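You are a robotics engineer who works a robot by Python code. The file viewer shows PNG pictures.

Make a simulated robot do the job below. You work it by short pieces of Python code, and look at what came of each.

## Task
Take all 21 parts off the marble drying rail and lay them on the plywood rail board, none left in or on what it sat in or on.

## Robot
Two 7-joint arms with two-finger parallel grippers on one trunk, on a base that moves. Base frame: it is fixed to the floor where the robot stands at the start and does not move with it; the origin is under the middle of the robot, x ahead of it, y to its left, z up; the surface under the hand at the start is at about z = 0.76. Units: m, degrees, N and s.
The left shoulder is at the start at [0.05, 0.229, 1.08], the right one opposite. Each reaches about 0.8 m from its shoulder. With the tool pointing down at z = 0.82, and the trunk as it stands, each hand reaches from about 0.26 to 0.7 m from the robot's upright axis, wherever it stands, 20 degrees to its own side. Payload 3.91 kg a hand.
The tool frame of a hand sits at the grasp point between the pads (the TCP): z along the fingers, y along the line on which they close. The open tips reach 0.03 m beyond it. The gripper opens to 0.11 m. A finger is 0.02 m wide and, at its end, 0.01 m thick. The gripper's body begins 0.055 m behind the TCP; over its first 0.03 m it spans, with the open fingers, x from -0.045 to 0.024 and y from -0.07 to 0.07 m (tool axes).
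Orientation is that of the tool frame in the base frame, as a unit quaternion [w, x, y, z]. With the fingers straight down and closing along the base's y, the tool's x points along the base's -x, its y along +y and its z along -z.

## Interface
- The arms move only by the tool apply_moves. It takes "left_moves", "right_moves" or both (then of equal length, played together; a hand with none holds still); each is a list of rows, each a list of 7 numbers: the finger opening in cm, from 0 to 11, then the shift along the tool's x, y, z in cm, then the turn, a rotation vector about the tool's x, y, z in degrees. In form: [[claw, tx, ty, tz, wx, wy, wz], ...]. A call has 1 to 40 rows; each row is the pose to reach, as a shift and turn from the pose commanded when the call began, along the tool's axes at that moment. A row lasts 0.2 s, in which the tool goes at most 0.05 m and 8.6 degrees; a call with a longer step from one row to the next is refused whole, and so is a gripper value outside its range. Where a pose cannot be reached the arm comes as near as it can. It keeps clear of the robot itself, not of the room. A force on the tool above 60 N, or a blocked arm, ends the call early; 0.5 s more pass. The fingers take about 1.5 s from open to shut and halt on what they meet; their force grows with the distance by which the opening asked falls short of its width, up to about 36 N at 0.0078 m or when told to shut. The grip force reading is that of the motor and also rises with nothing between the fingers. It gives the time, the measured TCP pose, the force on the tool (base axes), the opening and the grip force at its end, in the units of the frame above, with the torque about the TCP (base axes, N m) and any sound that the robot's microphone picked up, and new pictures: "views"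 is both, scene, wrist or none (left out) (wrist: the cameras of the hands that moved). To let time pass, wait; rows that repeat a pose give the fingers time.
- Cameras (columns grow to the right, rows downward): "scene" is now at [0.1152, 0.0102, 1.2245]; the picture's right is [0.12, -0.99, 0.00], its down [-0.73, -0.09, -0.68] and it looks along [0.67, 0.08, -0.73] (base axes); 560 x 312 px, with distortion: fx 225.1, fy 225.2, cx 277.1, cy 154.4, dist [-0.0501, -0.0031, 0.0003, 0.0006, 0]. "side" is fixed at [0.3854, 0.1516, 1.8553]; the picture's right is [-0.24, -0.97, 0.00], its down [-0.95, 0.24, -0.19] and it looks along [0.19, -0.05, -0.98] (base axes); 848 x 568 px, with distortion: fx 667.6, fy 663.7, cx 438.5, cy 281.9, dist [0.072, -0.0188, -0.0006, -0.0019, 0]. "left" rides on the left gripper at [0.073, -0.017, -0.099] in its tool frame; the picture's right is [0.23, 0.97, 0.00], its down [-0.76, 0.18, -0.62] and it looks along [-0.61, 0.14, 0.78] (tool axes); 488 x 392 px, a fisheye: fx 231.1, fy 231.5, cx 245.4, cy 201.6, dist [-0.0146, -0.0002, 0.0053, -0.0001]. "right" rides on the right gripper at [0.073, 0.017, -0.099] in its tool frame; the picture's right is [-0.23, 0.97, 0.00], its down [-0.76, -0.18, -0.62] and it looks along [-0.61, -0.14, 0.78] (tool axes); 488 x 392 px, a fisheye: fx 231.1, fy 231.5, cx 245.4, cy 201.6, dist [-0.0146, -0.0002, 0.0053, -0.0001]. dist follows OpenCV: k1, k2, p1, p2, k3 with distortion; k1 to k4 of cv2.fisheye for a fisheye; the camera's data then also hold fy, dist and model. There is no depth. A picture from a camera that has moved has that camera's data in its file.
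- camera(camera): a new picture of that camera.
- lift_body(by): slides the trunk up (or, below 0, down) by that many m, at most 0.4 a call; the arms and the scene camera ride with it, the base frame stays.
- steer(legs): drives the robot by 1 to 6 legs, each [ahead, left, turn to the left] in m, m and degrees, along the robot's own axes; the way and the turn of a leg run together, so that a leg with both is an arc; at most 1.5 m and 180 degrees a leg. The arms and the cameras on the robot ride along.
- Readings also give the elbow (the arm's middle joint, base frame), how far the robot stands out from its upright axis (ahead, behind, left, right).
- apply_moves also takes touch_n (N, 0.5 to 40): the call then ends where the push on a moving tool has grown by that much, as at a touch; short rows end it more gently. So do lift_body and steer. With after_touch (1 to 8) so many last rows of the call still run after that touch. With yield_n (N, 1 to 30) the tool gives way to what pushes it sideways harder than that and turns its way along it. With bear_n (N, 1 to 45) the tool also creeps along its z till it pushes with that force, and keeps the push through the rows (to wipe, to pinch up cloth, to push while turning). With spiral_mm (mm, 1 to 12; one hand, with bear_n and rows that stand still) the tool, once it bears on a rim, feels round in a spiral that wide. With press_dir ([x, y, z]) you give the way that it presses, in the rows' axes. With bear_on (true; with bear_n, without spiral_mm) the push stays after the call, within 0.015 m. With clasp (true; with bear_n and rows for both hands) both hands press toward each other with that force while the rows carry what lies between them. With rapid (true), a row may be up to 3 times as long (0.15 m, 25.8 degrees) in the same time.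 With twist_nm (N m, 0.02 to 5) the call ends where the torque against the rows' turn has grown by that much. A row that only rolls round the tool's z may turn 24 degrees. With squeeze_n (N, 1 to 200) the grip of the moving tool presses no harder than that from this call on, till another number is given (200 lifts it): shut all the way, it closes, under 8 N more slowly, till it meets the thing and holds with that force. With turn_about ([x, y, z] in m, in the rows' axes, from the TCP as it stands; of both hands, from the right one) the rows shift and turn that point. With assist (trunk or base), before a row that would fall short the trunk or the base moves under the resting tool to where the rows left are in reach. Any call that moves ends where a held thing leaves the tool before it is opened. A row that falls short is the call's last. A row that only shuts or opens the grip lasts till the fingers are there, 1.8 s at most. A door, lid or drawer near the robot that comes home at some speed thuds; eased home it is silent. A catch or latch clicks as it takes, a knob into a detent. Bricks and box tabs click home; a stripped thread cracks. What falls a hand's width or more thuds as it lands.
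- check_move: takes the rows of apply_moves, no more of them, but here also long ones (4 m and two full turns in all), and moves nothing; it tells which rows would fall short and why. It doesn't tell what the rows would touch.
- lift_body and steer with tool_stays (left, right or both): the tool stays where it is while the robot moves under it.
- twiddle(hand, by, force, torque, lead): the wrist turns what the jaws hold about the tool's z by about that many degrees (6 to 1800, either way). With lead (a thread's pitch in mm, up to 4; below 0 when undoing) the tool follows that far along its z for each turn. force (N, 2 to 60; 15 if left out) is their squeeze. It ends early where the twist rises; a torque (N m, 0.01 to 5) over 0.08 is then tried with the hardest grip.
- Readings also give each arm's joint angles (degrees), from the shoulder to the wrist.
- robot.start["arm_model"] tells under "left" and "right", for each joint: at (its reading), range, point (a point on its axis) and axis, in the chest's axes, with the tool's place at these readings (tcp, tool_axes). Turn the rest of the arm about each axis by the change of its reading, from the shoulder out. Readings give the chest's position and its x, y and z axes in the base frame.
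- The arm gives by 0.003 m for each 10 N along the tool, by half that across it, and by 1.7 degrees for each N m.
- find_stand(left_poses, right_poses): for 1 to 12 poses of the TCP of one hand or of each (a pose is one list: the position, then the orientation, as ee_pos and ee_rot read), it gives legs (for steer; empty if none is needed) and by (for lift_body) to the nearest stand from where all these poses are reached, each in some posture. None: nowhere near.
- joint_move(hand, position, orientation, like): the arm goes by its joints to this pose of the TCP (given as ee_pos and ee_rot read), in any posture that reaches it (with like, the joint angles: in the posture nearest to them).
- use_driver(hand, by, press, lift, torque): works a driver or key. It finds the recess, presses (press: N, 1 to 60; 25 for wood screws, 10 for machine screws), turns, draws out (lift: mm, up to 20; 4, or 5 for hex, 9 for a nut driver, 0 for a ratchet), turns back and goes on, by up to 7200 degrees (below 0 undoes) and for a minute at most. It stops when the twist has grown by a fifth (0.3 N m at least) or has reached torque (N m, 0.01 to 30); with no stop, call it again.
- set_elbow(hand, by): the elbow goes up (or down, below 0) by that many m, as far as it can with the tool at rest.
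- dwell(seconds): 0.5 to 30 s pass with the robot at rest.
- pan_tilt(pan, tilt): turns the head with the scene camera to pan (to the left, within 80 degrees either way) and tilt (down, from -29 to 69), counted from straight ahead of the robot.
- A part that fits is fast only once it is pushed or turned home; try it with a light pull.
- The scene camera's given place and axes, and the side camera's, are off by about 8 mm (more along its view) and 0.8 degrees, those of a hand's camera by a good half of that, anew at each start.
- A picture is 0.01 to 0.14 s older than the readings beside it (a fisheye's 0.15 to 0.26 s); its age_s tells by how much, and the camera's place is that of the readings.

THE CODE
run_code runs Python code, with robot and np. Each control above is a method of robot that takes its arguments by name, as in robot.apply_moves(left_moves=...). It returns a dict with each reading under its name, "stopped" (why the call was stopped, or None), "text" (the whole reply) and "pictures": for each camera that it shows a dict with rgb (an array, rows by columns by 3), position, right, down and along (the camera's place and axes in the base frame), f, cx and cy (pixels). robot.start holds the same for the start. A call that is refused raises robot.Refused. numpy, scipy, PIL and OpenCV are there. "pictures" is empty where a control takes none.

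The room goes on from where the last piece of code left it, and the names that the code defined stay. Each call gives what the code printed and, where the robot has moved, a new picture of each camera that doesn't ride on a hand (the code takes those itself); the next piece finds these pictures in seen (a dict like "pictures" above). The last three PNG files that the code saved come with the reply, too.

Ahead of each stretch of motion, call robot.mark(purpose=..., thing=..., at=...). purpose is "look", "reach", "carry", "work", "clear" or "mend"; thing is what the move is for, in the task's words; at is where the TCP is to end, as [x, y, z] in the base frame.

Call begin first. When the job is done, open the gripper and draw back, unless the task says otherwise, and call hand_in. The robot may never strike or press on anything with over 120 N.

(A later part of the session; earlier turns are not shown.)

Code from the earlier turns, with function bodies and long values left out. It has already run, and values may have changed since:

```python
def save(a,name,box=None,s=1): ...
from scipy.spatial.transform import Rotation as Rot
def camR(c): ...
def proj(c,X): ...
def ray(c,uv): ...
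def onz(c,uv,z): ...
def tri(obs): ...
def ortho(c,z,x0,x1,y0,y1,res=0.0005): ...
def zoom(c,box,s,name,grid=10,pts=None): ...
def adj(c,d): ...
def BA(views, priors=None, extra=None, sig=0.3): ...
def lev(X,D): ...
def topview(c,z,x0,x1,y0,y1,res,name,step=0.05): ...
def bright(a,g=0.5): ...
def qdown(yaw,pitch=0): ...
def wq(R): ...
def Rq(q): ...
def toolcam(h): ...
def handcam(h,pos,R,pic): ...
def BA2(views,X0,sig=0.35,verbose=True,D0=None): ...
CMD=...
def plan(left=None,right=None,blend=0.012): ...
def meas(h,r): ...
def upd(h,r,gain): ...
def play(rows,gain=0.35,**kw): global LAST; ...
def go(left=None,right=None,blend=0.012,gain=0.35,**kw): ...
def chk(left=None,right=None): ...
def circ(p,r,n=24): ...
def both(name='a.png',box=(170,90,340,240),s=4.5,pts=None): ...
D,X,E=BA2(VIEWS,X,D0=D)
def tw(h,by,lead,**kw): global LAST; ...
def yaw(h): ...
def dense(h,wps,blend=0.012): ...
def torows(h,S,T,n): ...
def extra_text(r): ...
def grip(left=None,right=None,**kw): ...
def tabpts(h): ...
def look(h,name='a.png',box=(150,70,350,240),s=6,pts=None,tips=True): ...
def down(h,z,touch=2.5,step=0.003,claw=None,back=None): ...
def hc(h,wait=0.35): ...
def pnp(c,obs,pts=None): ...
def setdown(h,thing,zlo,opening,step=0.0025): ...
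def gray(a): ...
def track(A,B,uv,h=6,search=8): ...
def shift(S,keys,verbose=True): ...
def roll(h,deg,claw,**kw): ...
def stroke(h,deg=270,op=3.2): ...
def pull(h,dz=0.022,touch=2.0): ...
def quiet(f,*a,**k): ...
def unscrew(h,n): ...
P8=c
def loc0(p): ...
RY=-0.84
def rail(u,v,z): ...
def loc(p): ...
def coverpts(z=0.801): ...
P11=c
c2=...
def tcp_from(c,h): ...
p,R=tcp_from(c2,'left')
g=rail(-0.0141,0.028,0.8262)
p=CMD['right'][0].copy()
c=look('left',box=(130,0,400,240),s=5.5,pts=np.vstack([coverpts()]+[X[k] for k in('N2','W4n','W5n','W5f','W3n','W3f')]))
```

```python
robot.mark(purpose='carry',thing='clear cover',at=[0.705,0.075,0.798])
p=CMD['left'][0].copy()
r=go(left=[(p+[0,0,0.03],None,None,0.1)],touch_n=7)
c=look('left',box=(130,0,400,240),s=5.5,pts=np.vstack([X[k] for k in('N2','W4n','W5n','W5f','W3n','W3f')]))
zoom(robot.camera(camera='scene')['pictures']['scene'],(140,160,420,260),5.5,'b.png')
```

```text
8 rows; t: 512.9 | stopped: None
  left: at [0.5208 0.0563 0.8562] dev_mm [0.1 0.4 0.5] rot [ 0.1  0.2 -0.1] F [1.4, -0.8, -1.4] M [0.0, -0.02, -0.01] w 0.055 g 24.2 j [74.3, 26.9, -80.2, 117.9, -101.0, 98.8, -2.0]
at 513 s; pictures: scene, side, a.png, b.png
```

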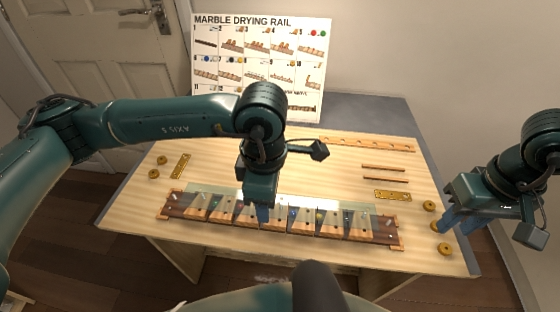

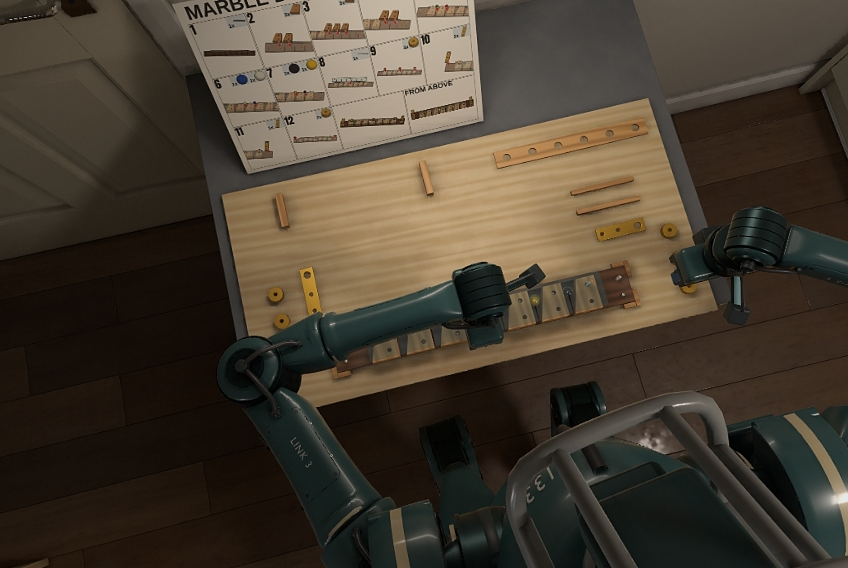

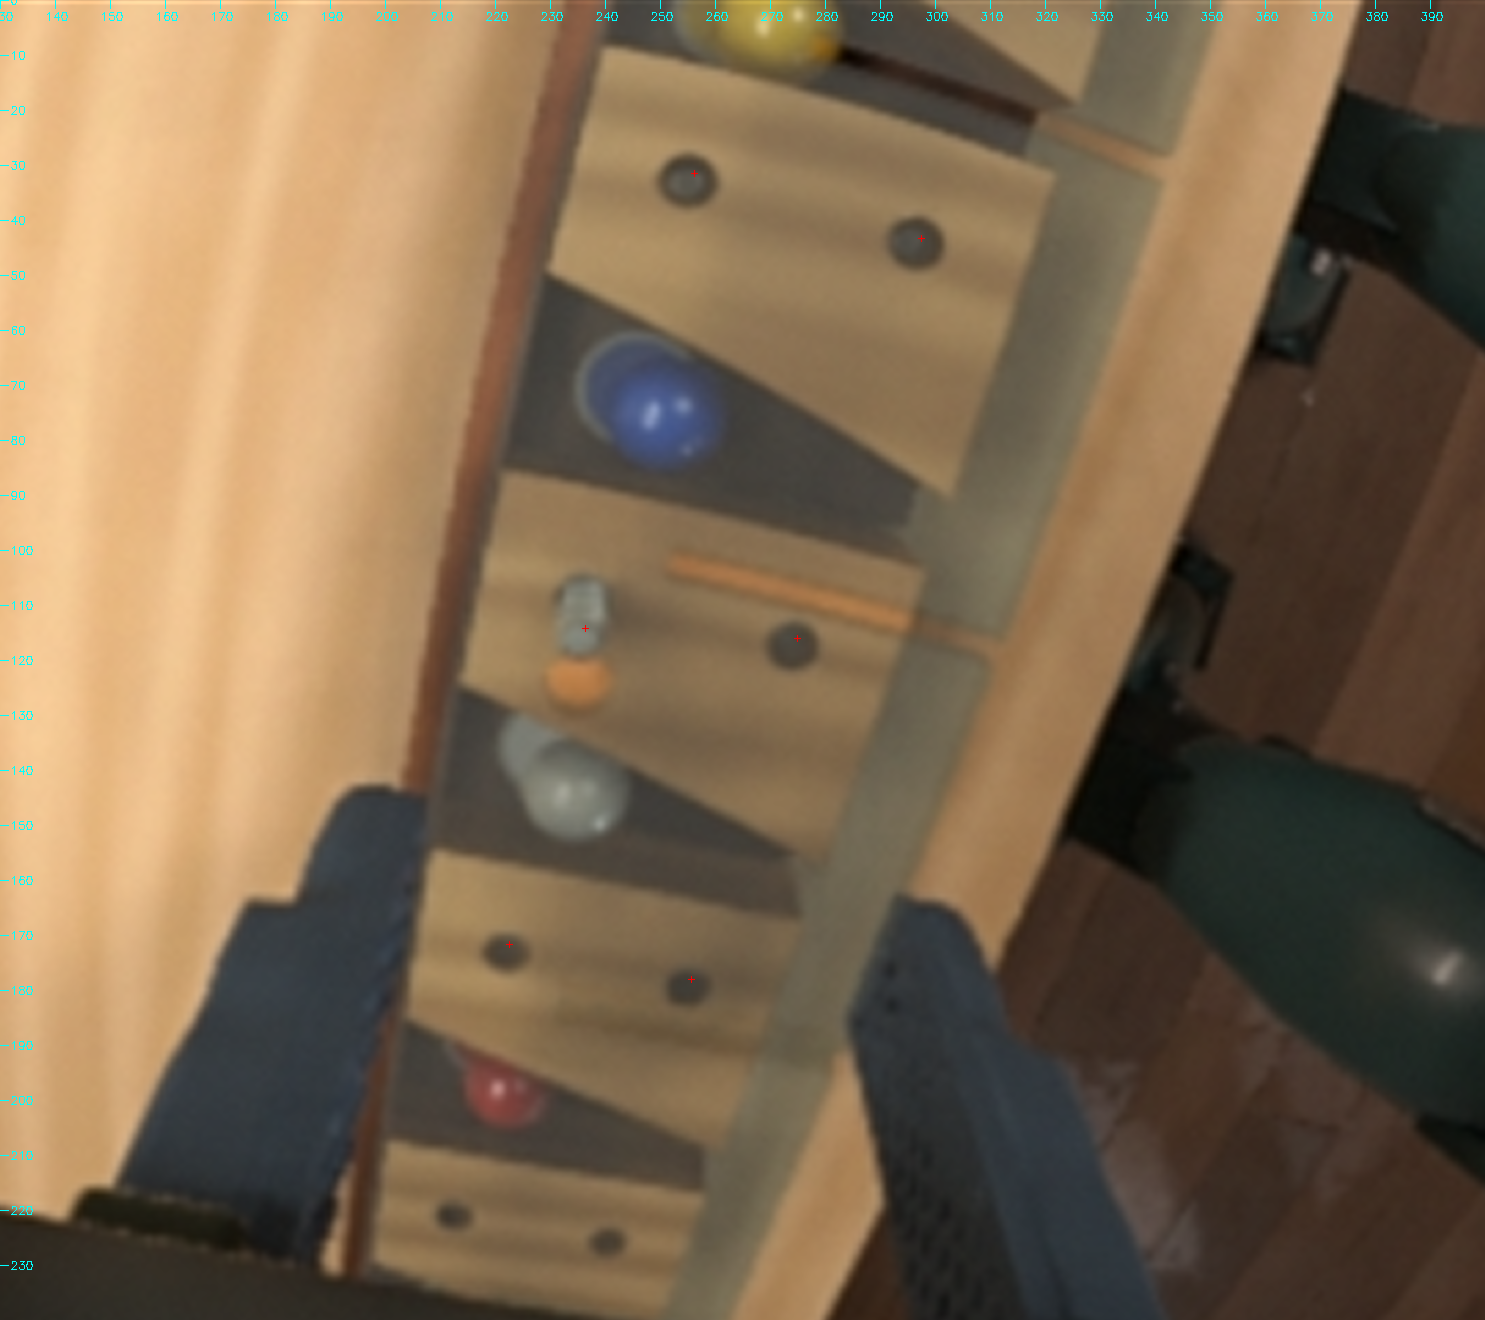

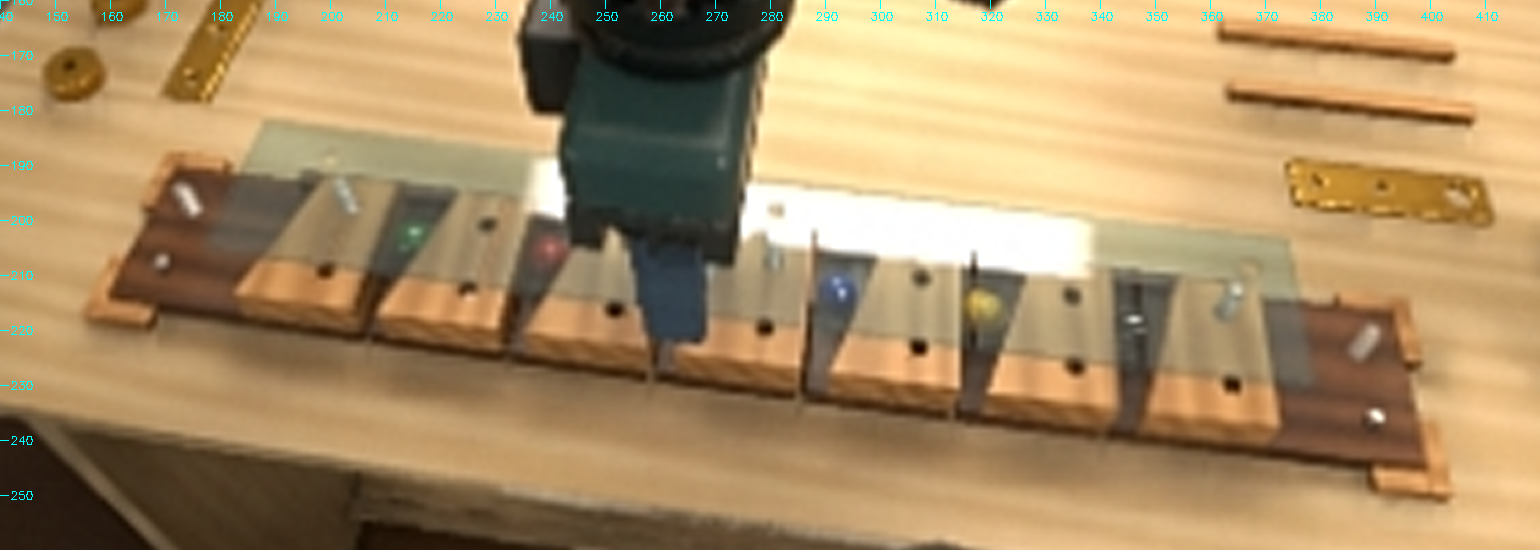

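```python
r=go(left=[([0.60,0.064,0.858],None,None,0.8),([0.705,0.075,0.835],None,None,0.8),([0.705,0.075,0.805],None,None,0.5)])
assert r['left_gripper_width']>0.05
setdown('left','clear cover',0.792,6.8,step=0.002)
g=rail(-0.014,0.168,0.82)
robot.mark(purpose='reach',thing='wedge 1',at=[float(v) for v in g])
p=CMD['left'][0].copy()
r=go(left=[(p+[0,0,0.03],None,None,0.6),([0.60,0.14,0.872],None,None),([g[0],g[1],0.868],qdown(90+RY),None),([g[0],g[1],0.855],None,None,0.2)])
c=look('left',box=(130,0,400,240),s=5.5,pts=np.vstack([X[k] for k in('N1','W1n','W2n','W2f','W3n','W3f','N0','pL')]));P13=c
S2=robot.camera(camera='side')['pictures']['side'];zoom(S2,(380,240,660,370),5.5,'b.png')
C2=robot.camera(camera='scene')['pictures']['scene'];zoom(C2,(190,180,400,250),7,'c.png')
```

```text
9 rows; t: 515.1 | stopped: None
  left: at [0.7045 0.0752 0.8043] dev_mm [-0.5  0.2 -0.7] rot [-0.3 -0.1 -0.1] F [-0.2, 0.6, -1.6] M [0.01, 0.0, 0.0] w 0.055 g 24.4 j [75.1, 17.9, -81.7, 72.6, -104.6, 89.0, -37.2]
7 rows; t: 516.9 | stopped in row 6 (left hand): the force on the tool changed by as much as was asked; the commanded pose now lies on the row's line, as far along as the tool got | stopped: stopped in row 6 (left hand): the force on the tool changed by as much as was asked; the commanded pose now lies on the row's line, as far along as the tool got
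  left: at [0.7049 0.0757 0.7988] dev_mm [0.1 0.6 6.8] rot [-0.2  0.1 -0.1] F [0.2, -0.8, 0.3] M [0.02, 0.02, -0.02] w 0.055 g 24.9 j [74.6, 17.8, -82.0, 72.2, -104.8, 88.4, -37.5]
1 rows; t: 517.4 | stopped: None
  left: at [0.7043 0.0752 0.7994] dev_mm [-0.6 -0.5  0.6] rot [ 0.  -0.1  0. ] F [0.2, 0.4, -0.2] M [0.0, -0.01, 0.01] w 0.0679 g 0.2 j [74.6, 17.9, -82.0, 72.5, -104.8, 88.4, -37.3]
10 rows; t: 519.9 | stopped: None
  left: at [0.5225 0.1946 0.8542] dev_mm [-0.2 -1.  -0.8] rot [ 0.1 -0.2  0.2] F [0.0, -0.1, 0.0] M [-0.03, 0.04, 0.0] w 0.0679 g 0.1 j [72.1, 54.8, -77.1, 127.6, -99.5, 94.7, -19.5]
at 520 s; pictures: scene, side, a.png, b.png, c.png
```

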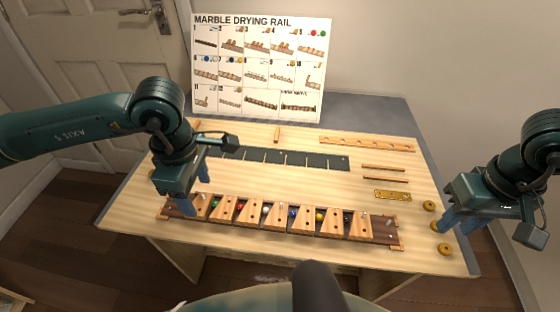

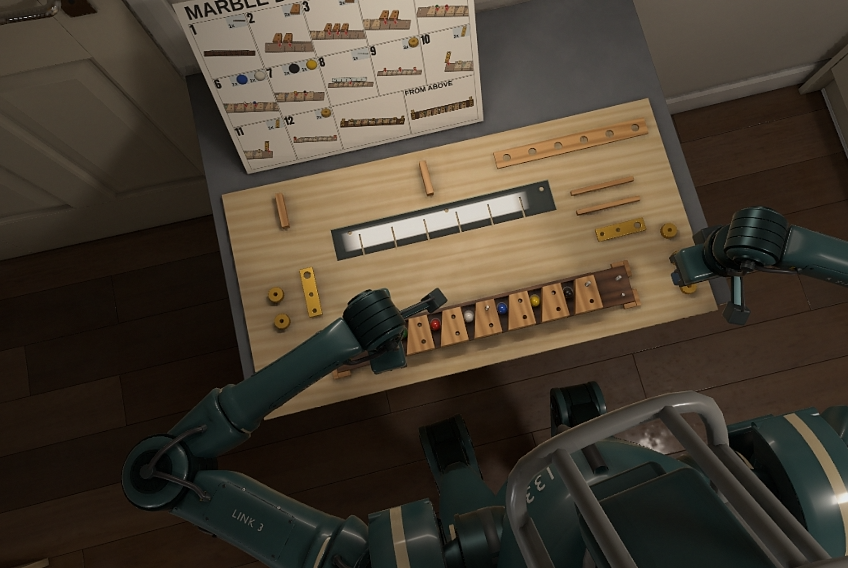

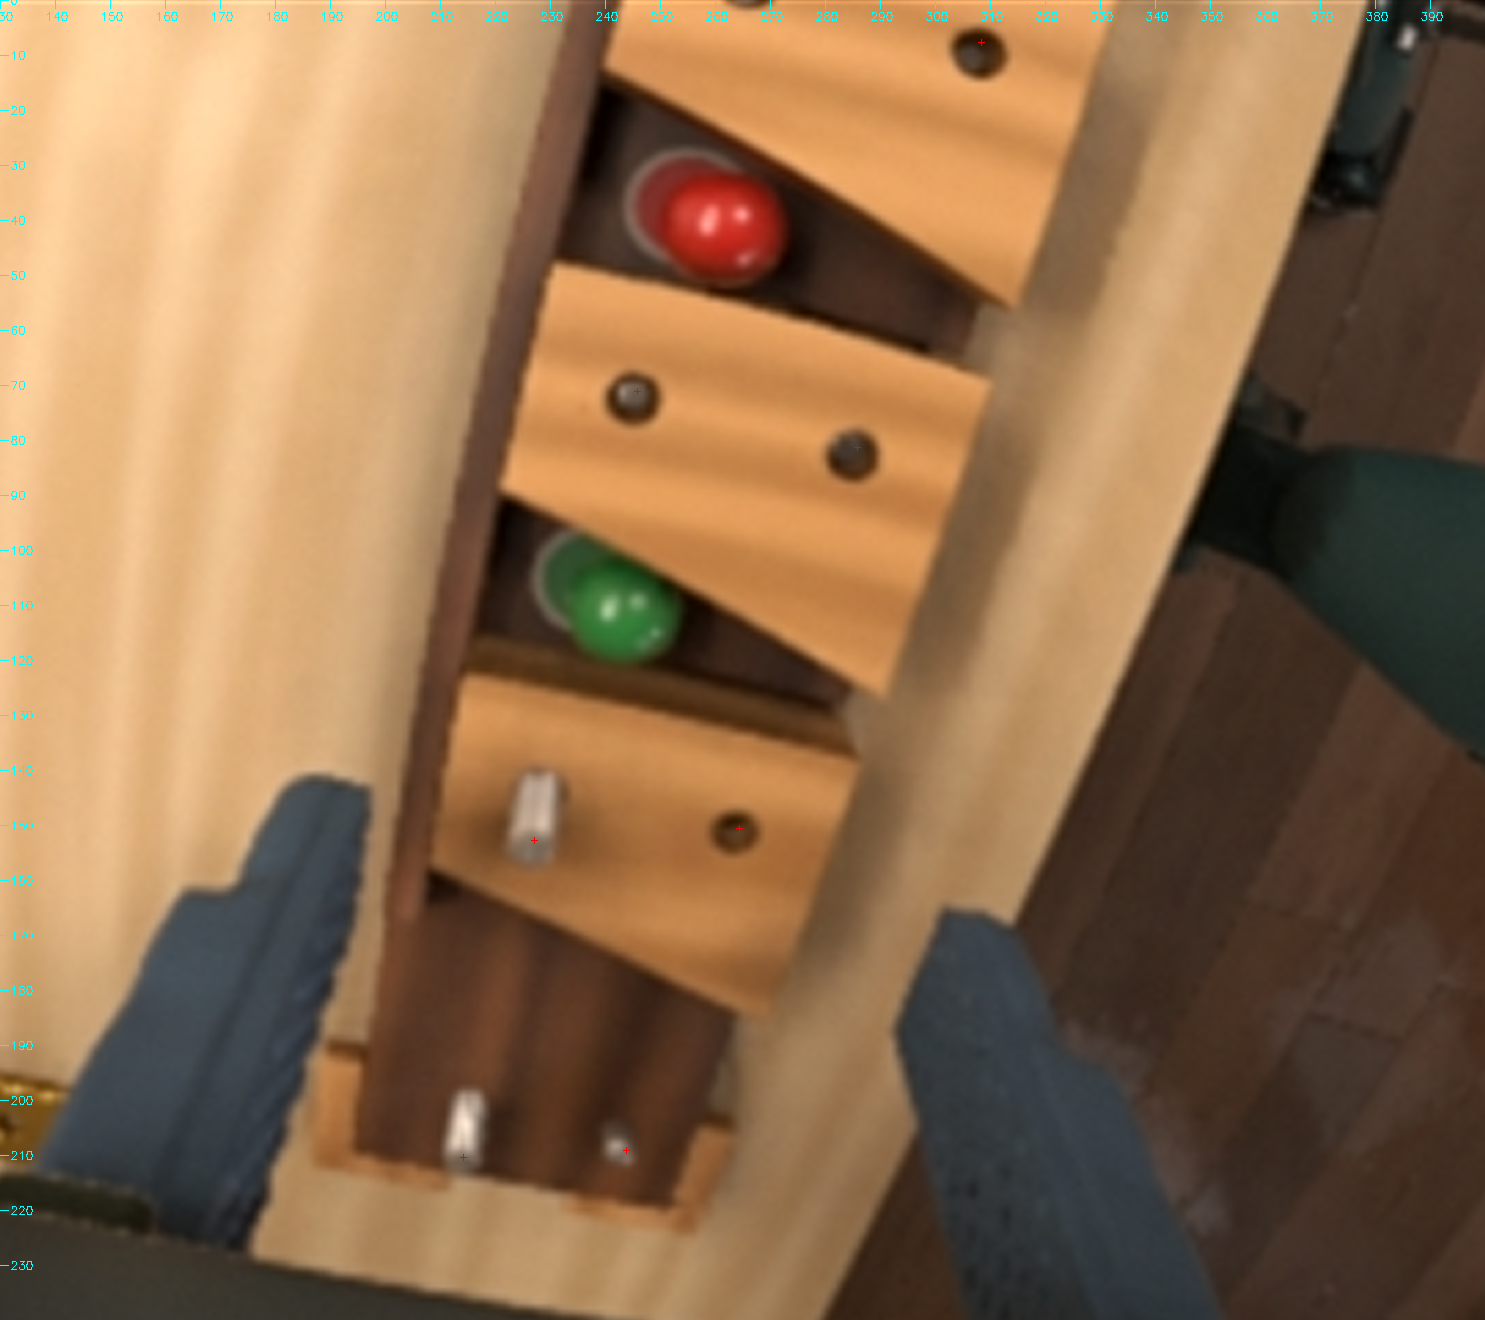

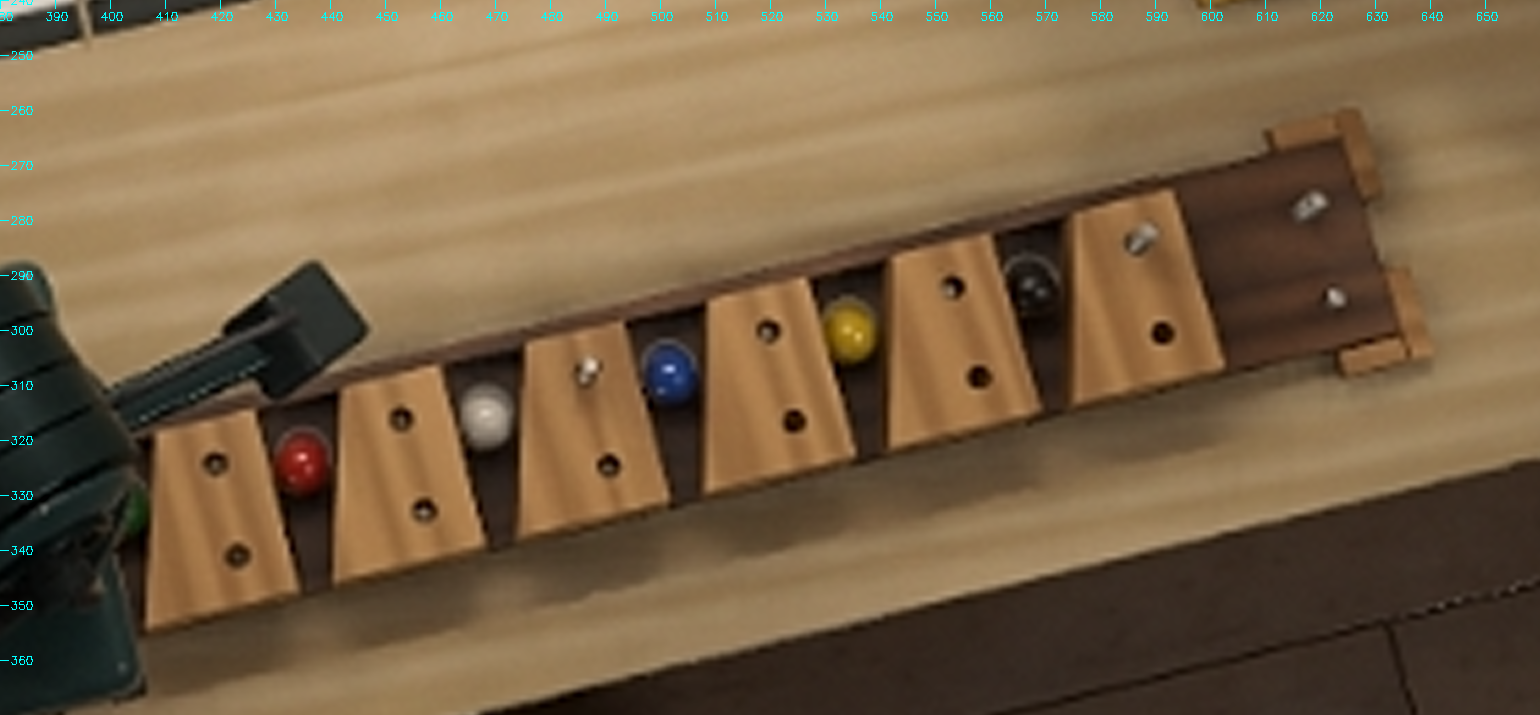

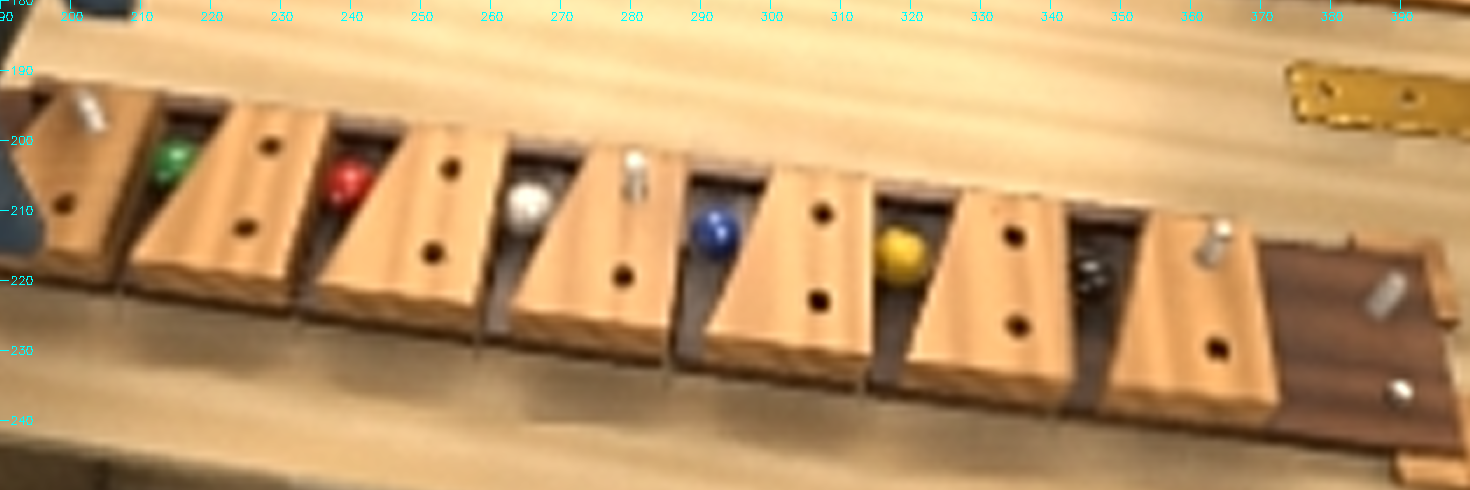

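```python
c13=pnp(P13,{'W3n':(307.9,9.8),'W2f':(245.2,72.4),'W2n':(285,82.6),'W1n':(263.6,151.4),'N1':(226.4,153.3),'N0':(213.8,209.8)})
sd=adj(S2,D['side'])
sc=pnp(adj(C2,D['scene']),{'W1n':(199.1,209.1),'W2f':(228.6,200.8),'W2n':(225.1,212.6),'W3f':(254.4,204),'W3n':(251.9,216.1),'W4n':(279,219.4),'W5f':(307.6,210.4),'W5n':(307,223),'W6f':(334.9,213.7),'W6n':(335.4,226.6),'W7n':(364,229.8)})
MB={}
for n_,o in {'green':[(c13,(243.2,111.1)),(sc,(215,203))],'red':[(c13,(261.8,41.5)),(sd,(434.7,324.5)),(sc,(239.7,206))],'white':[(sd,(468.4,316.4)),(sc,(265.4,208.7)),(c2,(236.3,147.3))],'blue':[(sd,(501.8,308.5)),(sc,(292.1,212.8)),(c2,(253.6,77.3))],'yellow':[(sd,(534.9,300.7)),(sc,(318.6,216.4))],'black':[(sd,(568.4,292.7)),(sc,(346,219))]}.items():
    p,e=tri(o);MB[n_]=p;print(n_,loc(p),e)
d=np.linalg.norm(MB['red']-c13['position']);v=ray(c13,[(261.8,31.2),(261.8,52.2)]);print('dia',d*np.arccos(v[0]@v[1]))
print('spot red',[loc(onz(c13,(255.3,37.6),z)[0]) for z in(0.778,0.781)])
print('pin tops W2f',[loc(onz(c13,(245,71.5),z)[0]) for z in(0.786,0.79,0.794)], [loc(onz(sd,(552.5,292.6),z)[0]) for z in(0.786,0.79,0.794)])
print('W1 side foot',loc(onz(c13,(216.5,115.5),0.778)[0]),loc(onz(c13,(283,129),0.778)[0]),'top',loc(onz(c13,(214.3,122.5),0.796)[0]),loc(onz(c13,(286.3,138.3),0.796)[0]))
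zoom(c13,(215,10,305,135),11,'a.png')
```

```text
pnp shift mm [-0.4 -1.8  1.3] rot [0.17 0.01 0.29] res 0.25
pnp shift mm [ 0.4 -0.2  0.3] rot [ 0.05 -0.04 -0.03] res 0.17
green [ -5.2 142.  789.2] [array([-0.,  0.]), array([0., 0.])]
red [ -5.1  87.7 789.4] [array([-0.3,  0. ]), array([0.3, 0. ]), array([-0.2,  0. ])]
white [ -4.7  31.6 789.6] [array([ 0.1, -0.2]), array([0.1, 0.4]), array([-0.5,  0.9])]
blue [ -4.7 -24.7 787. ] [array([ 0.1, -0.2]), array([-0. ,  0.1]), array([0. , 0.3])]
yellow [ -5.1 -80.3 786.3] [array([-0.1,  0. ]), array([ 0., -0.])]
black [  -5.5 -136.2  789.4] [array([-0.1,  0. ]), array([0.1, 0. ])]
dia 0.01553209388956028
spot red [array([ -0.6,  85.5, 778. ]), array([ -0.6,  85.6, 781. ])]
pin tops W2f [array([  0.5, 112.4, 786. ]), array([  0.6, 111.9, 790. ]), array([  0.7, 111.5, 794. ])] [array([   1.2, -112. ,  786. ]), array([   0.7, -111.1,  790. ]), array([   0.1, -110.3,  794. ])]
W1 side foot [ 14.3 153.6 778. ] [-41.2 152.2 778. ] top [ 13.9 153.2 796. ] [-41.5 152.8 796. ]
at 520 s; pictures: a.png
```

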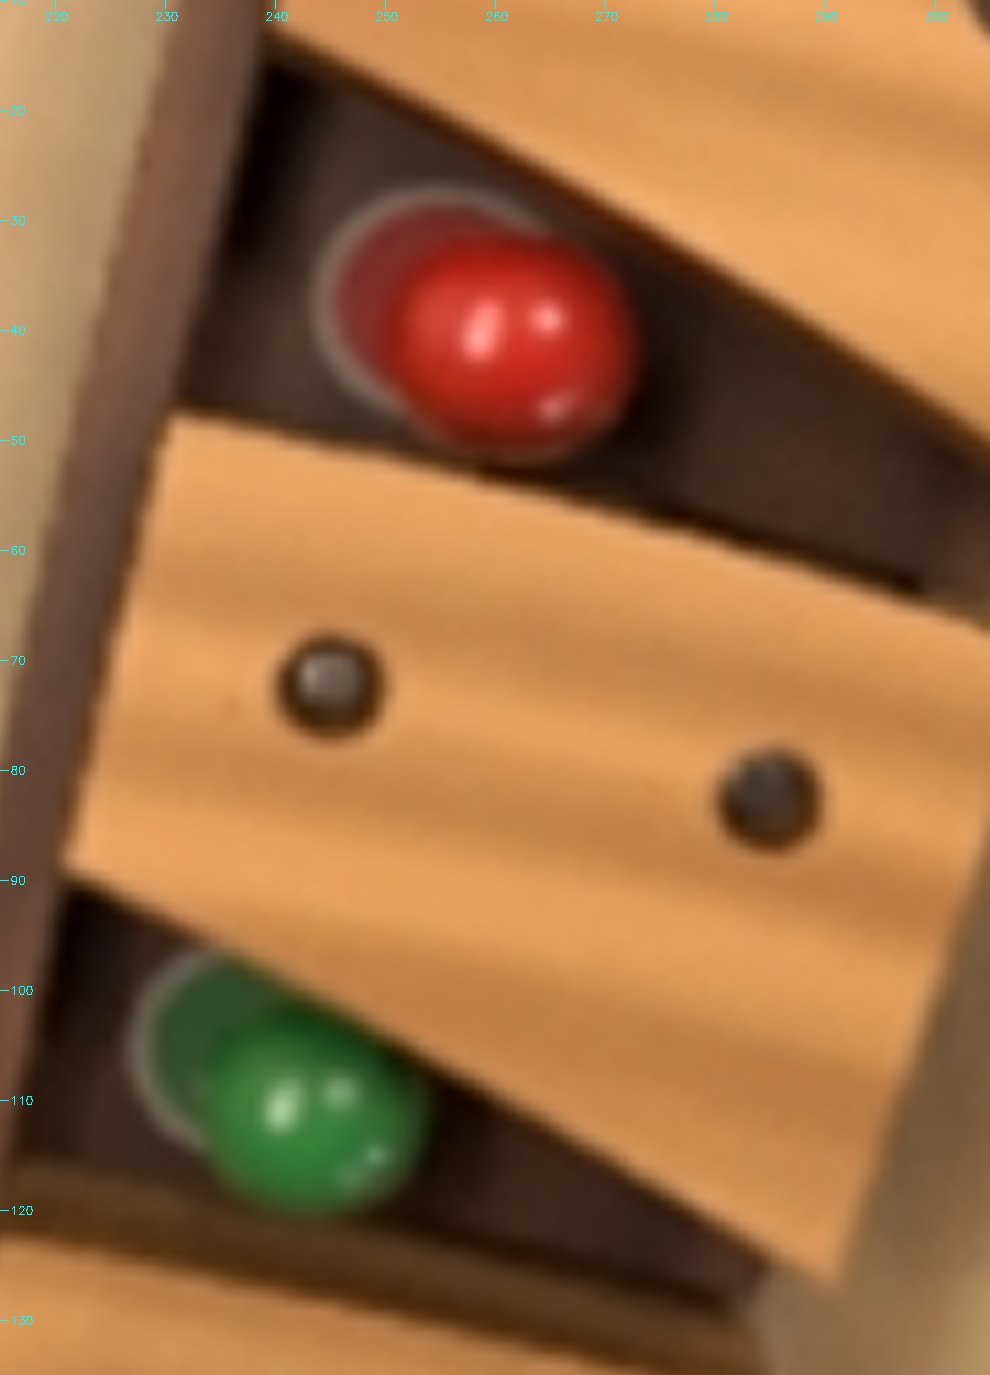

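```python
WC={i:0.168-0.056*(i-1) for i in range(1,8)};ZG=0.8205
def wg(i,z=ZG): return rail(-0.014,WC[i]+0.002,z)
YW={'left':90+RY,'right':-90+RY}
print('cam reach',onz(sd,(446.5,299),0.98),CMD['left'][0])
gl,gr=wg(1),wg(6)
wr=[([0.505,-0.2,0.875],qdown(-40),6.8),([gr[0],gr[1],0.868],qdown(YW['right']+3),None),([gr[0],gr[1],0.85],qdown(YW['right']),None,0.2)]
robot.mark(purpose='reach',thing='wedges 1 and 6',at=[float(v) for v in gr])
r=go(right=wr)
c=look('right',box=(100,0,370,240),s=5.5,pts=np.vstack([X[k] for k in('N3','W7n','W6n','W6f','W5n','W5f','N2','W4n')]));P14=c
```

```text
cam reach [[0.535  0.0974 0.98  ]] [0.5226 0.1952 0.8547]
16 rows; t: 523.4 | stopped: None
  right: at [ 0.519  -0.0828  0.8485] dev_mm [ 0.4 -0.4 -1.5] rot [-0.1  0.2 -0.1] F [0.7, -0.6, 0.2] M [-0.03, -0.02, 0.0] w 0.0685 g 0.1 j [82.1, 33.3, -90.1, 121.1, -97.8, 89.7, -1.0]
at 523 s; pictures: scene, side, a.png
```

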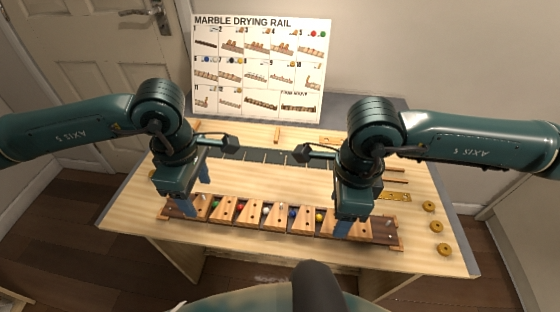

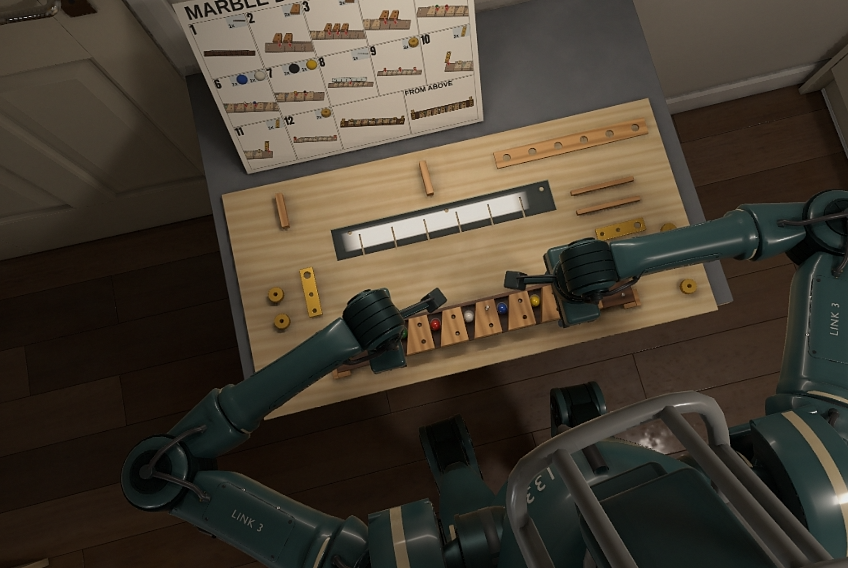

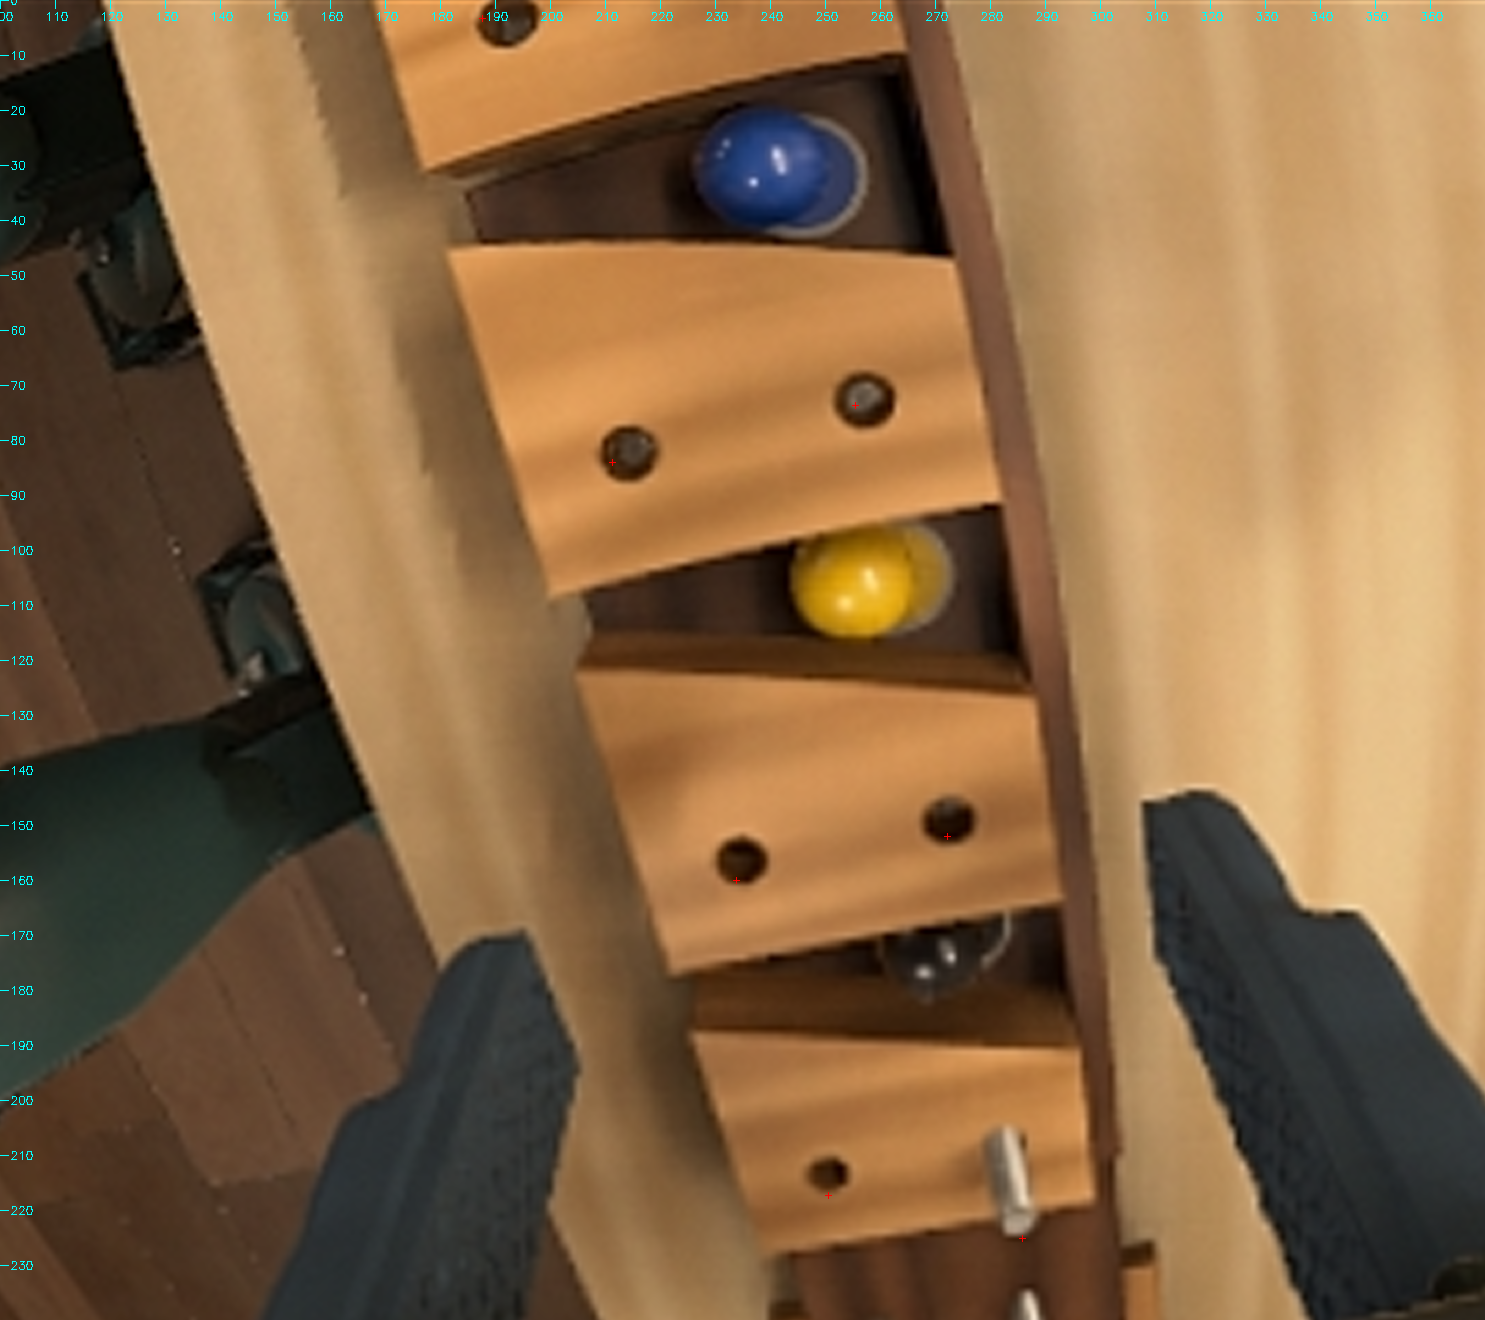

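```python
r=go(left=[(gl,qdown(YW['left']),None,0.35)],right=[(gr,qdown(YW['right']),None,0.35)])
r=grip(left=0,right=0,squeeze_n=18)
both(box=(170,80,340,240))
```

```text
3 rows; t: 524.3 | stopped: None
  left: at [0.5222 0.1973 0.8203] dev_mm [-0.5 -0.3 -0.2] rot [ 0.1 -0.1  0.2] F [0.2, -0.1, 0.7] M [0.02, 0.02, -0.02] w 0.0679 g 0.0 j [67.8, 55.0, -79.9, 126.2, -105.1, 90.8, -20.7]
  right: at [ 0.5182 -0.0832  0.8202] dev_mm [-0.4 -0.8 -0.3] rot [-0.   0.2 -0. ] F [0.4, 0.0, 0.0] M [0.0, 0.02, 0.0] w 0.0685 g 0.0 j [79.1, 33.1, -92.6, 120.0, -102.0, 87.3, -1.6]
1 rows; t: 525.5 | stopped: None
  left: at [0.5218 0.1978 0.821 ] dev_mm [-0.8  0.4  0.6] rot [ 0.1 -0.1  0.1] F [-0.7, 0.6, 0.0] M [-0.03, -0.01, 0.01] w 0.055 g 17.1 j [67.9, 55.0, -79.8, 126.3, -105.0, 90.9, -20.7]
  right: at [ 0.5181 -0.0832  0.8204] dev_mm [-0.3 -0.5 -0. ] rot [-0.1  0.1 -0. ] F [0.2, -0.8, 0.5] M [0.0, -0.01, -0.03] w 0.0551 g 17.3 j [79.1, 33.1, -92.6, 120.0, -102.0, 87.3, -1.6]
at 526 s; pictures: scene, side, a.png
```

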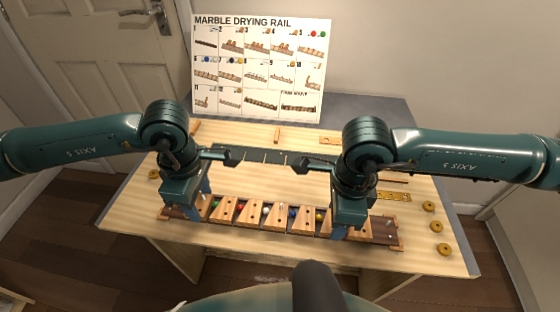

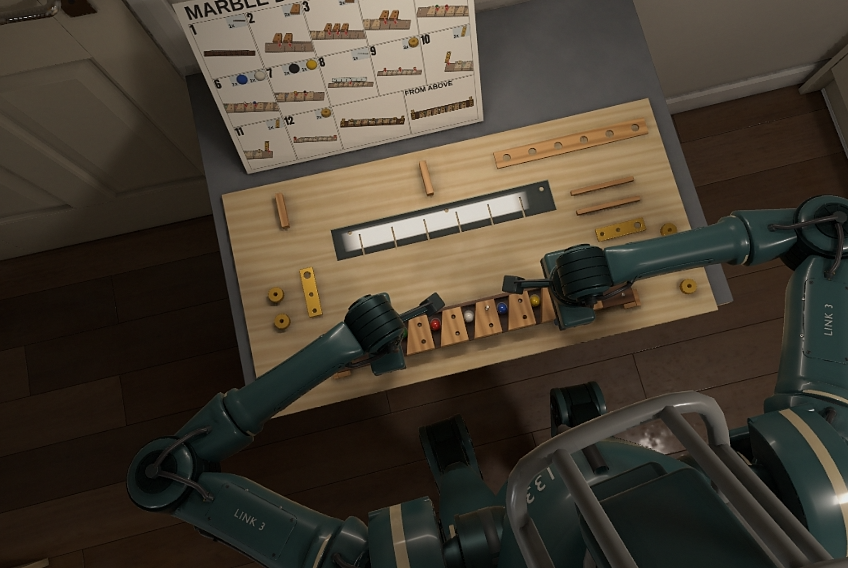

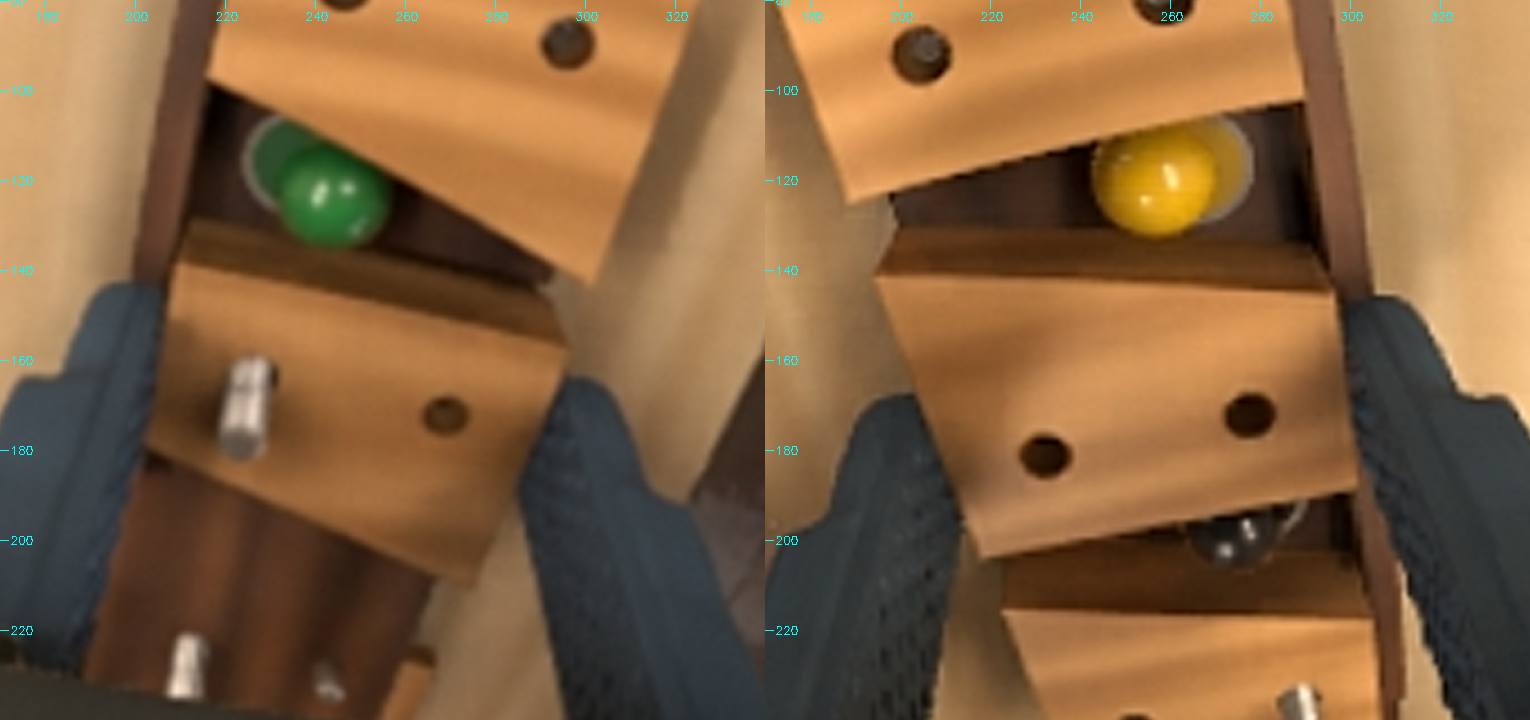

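```python
def wp(i,z): return rail(0.080,WC[i]+0.002,z)
robot.mark(purpose='carry',thing='wedges 1 and 6',at=[float(v) for v in wp(1,0.811)])
pl,pr=CMD['left'][0].copy(),CMD['right'][0].copy()
r=go(left=[(pl+[0,0,0.043],None,None,0.12)],right=[(pr+[0,0,0.026],None,None,0.12)],touch_n=4)
both(box=(150,40,340,240),s=4)
```

```text
9 rows; t: 527.7 | stopped: None
  left: at [0.5221 0.1973 0.864 ] dev_mm [-0.2 -0.3  0.4] rot [ 0.  -0.1  0.1] F [-0.2, 0.1, -0.6] M [-0.01, 0.0, -0.02] w 0.055 g 17.4 j [72.3, 55.2, -76.0, 127.7, -98.5, 95.6, -19.8]
  right: at [ 0.5182 -0.0831  0.847 ] dev_mm [-0.2 -0.3  0.6] rot [-0.   0.1  0. ] F [1.4, 0.3, -1.0] M [0.03, -0.03, 0.0] w 0.0551 g 17.8 j [81.7, 33.4, -90.0, 121.0, -98.2, 89.7, -1.3]
at 528 s; pictures: scene, side, a.png
```

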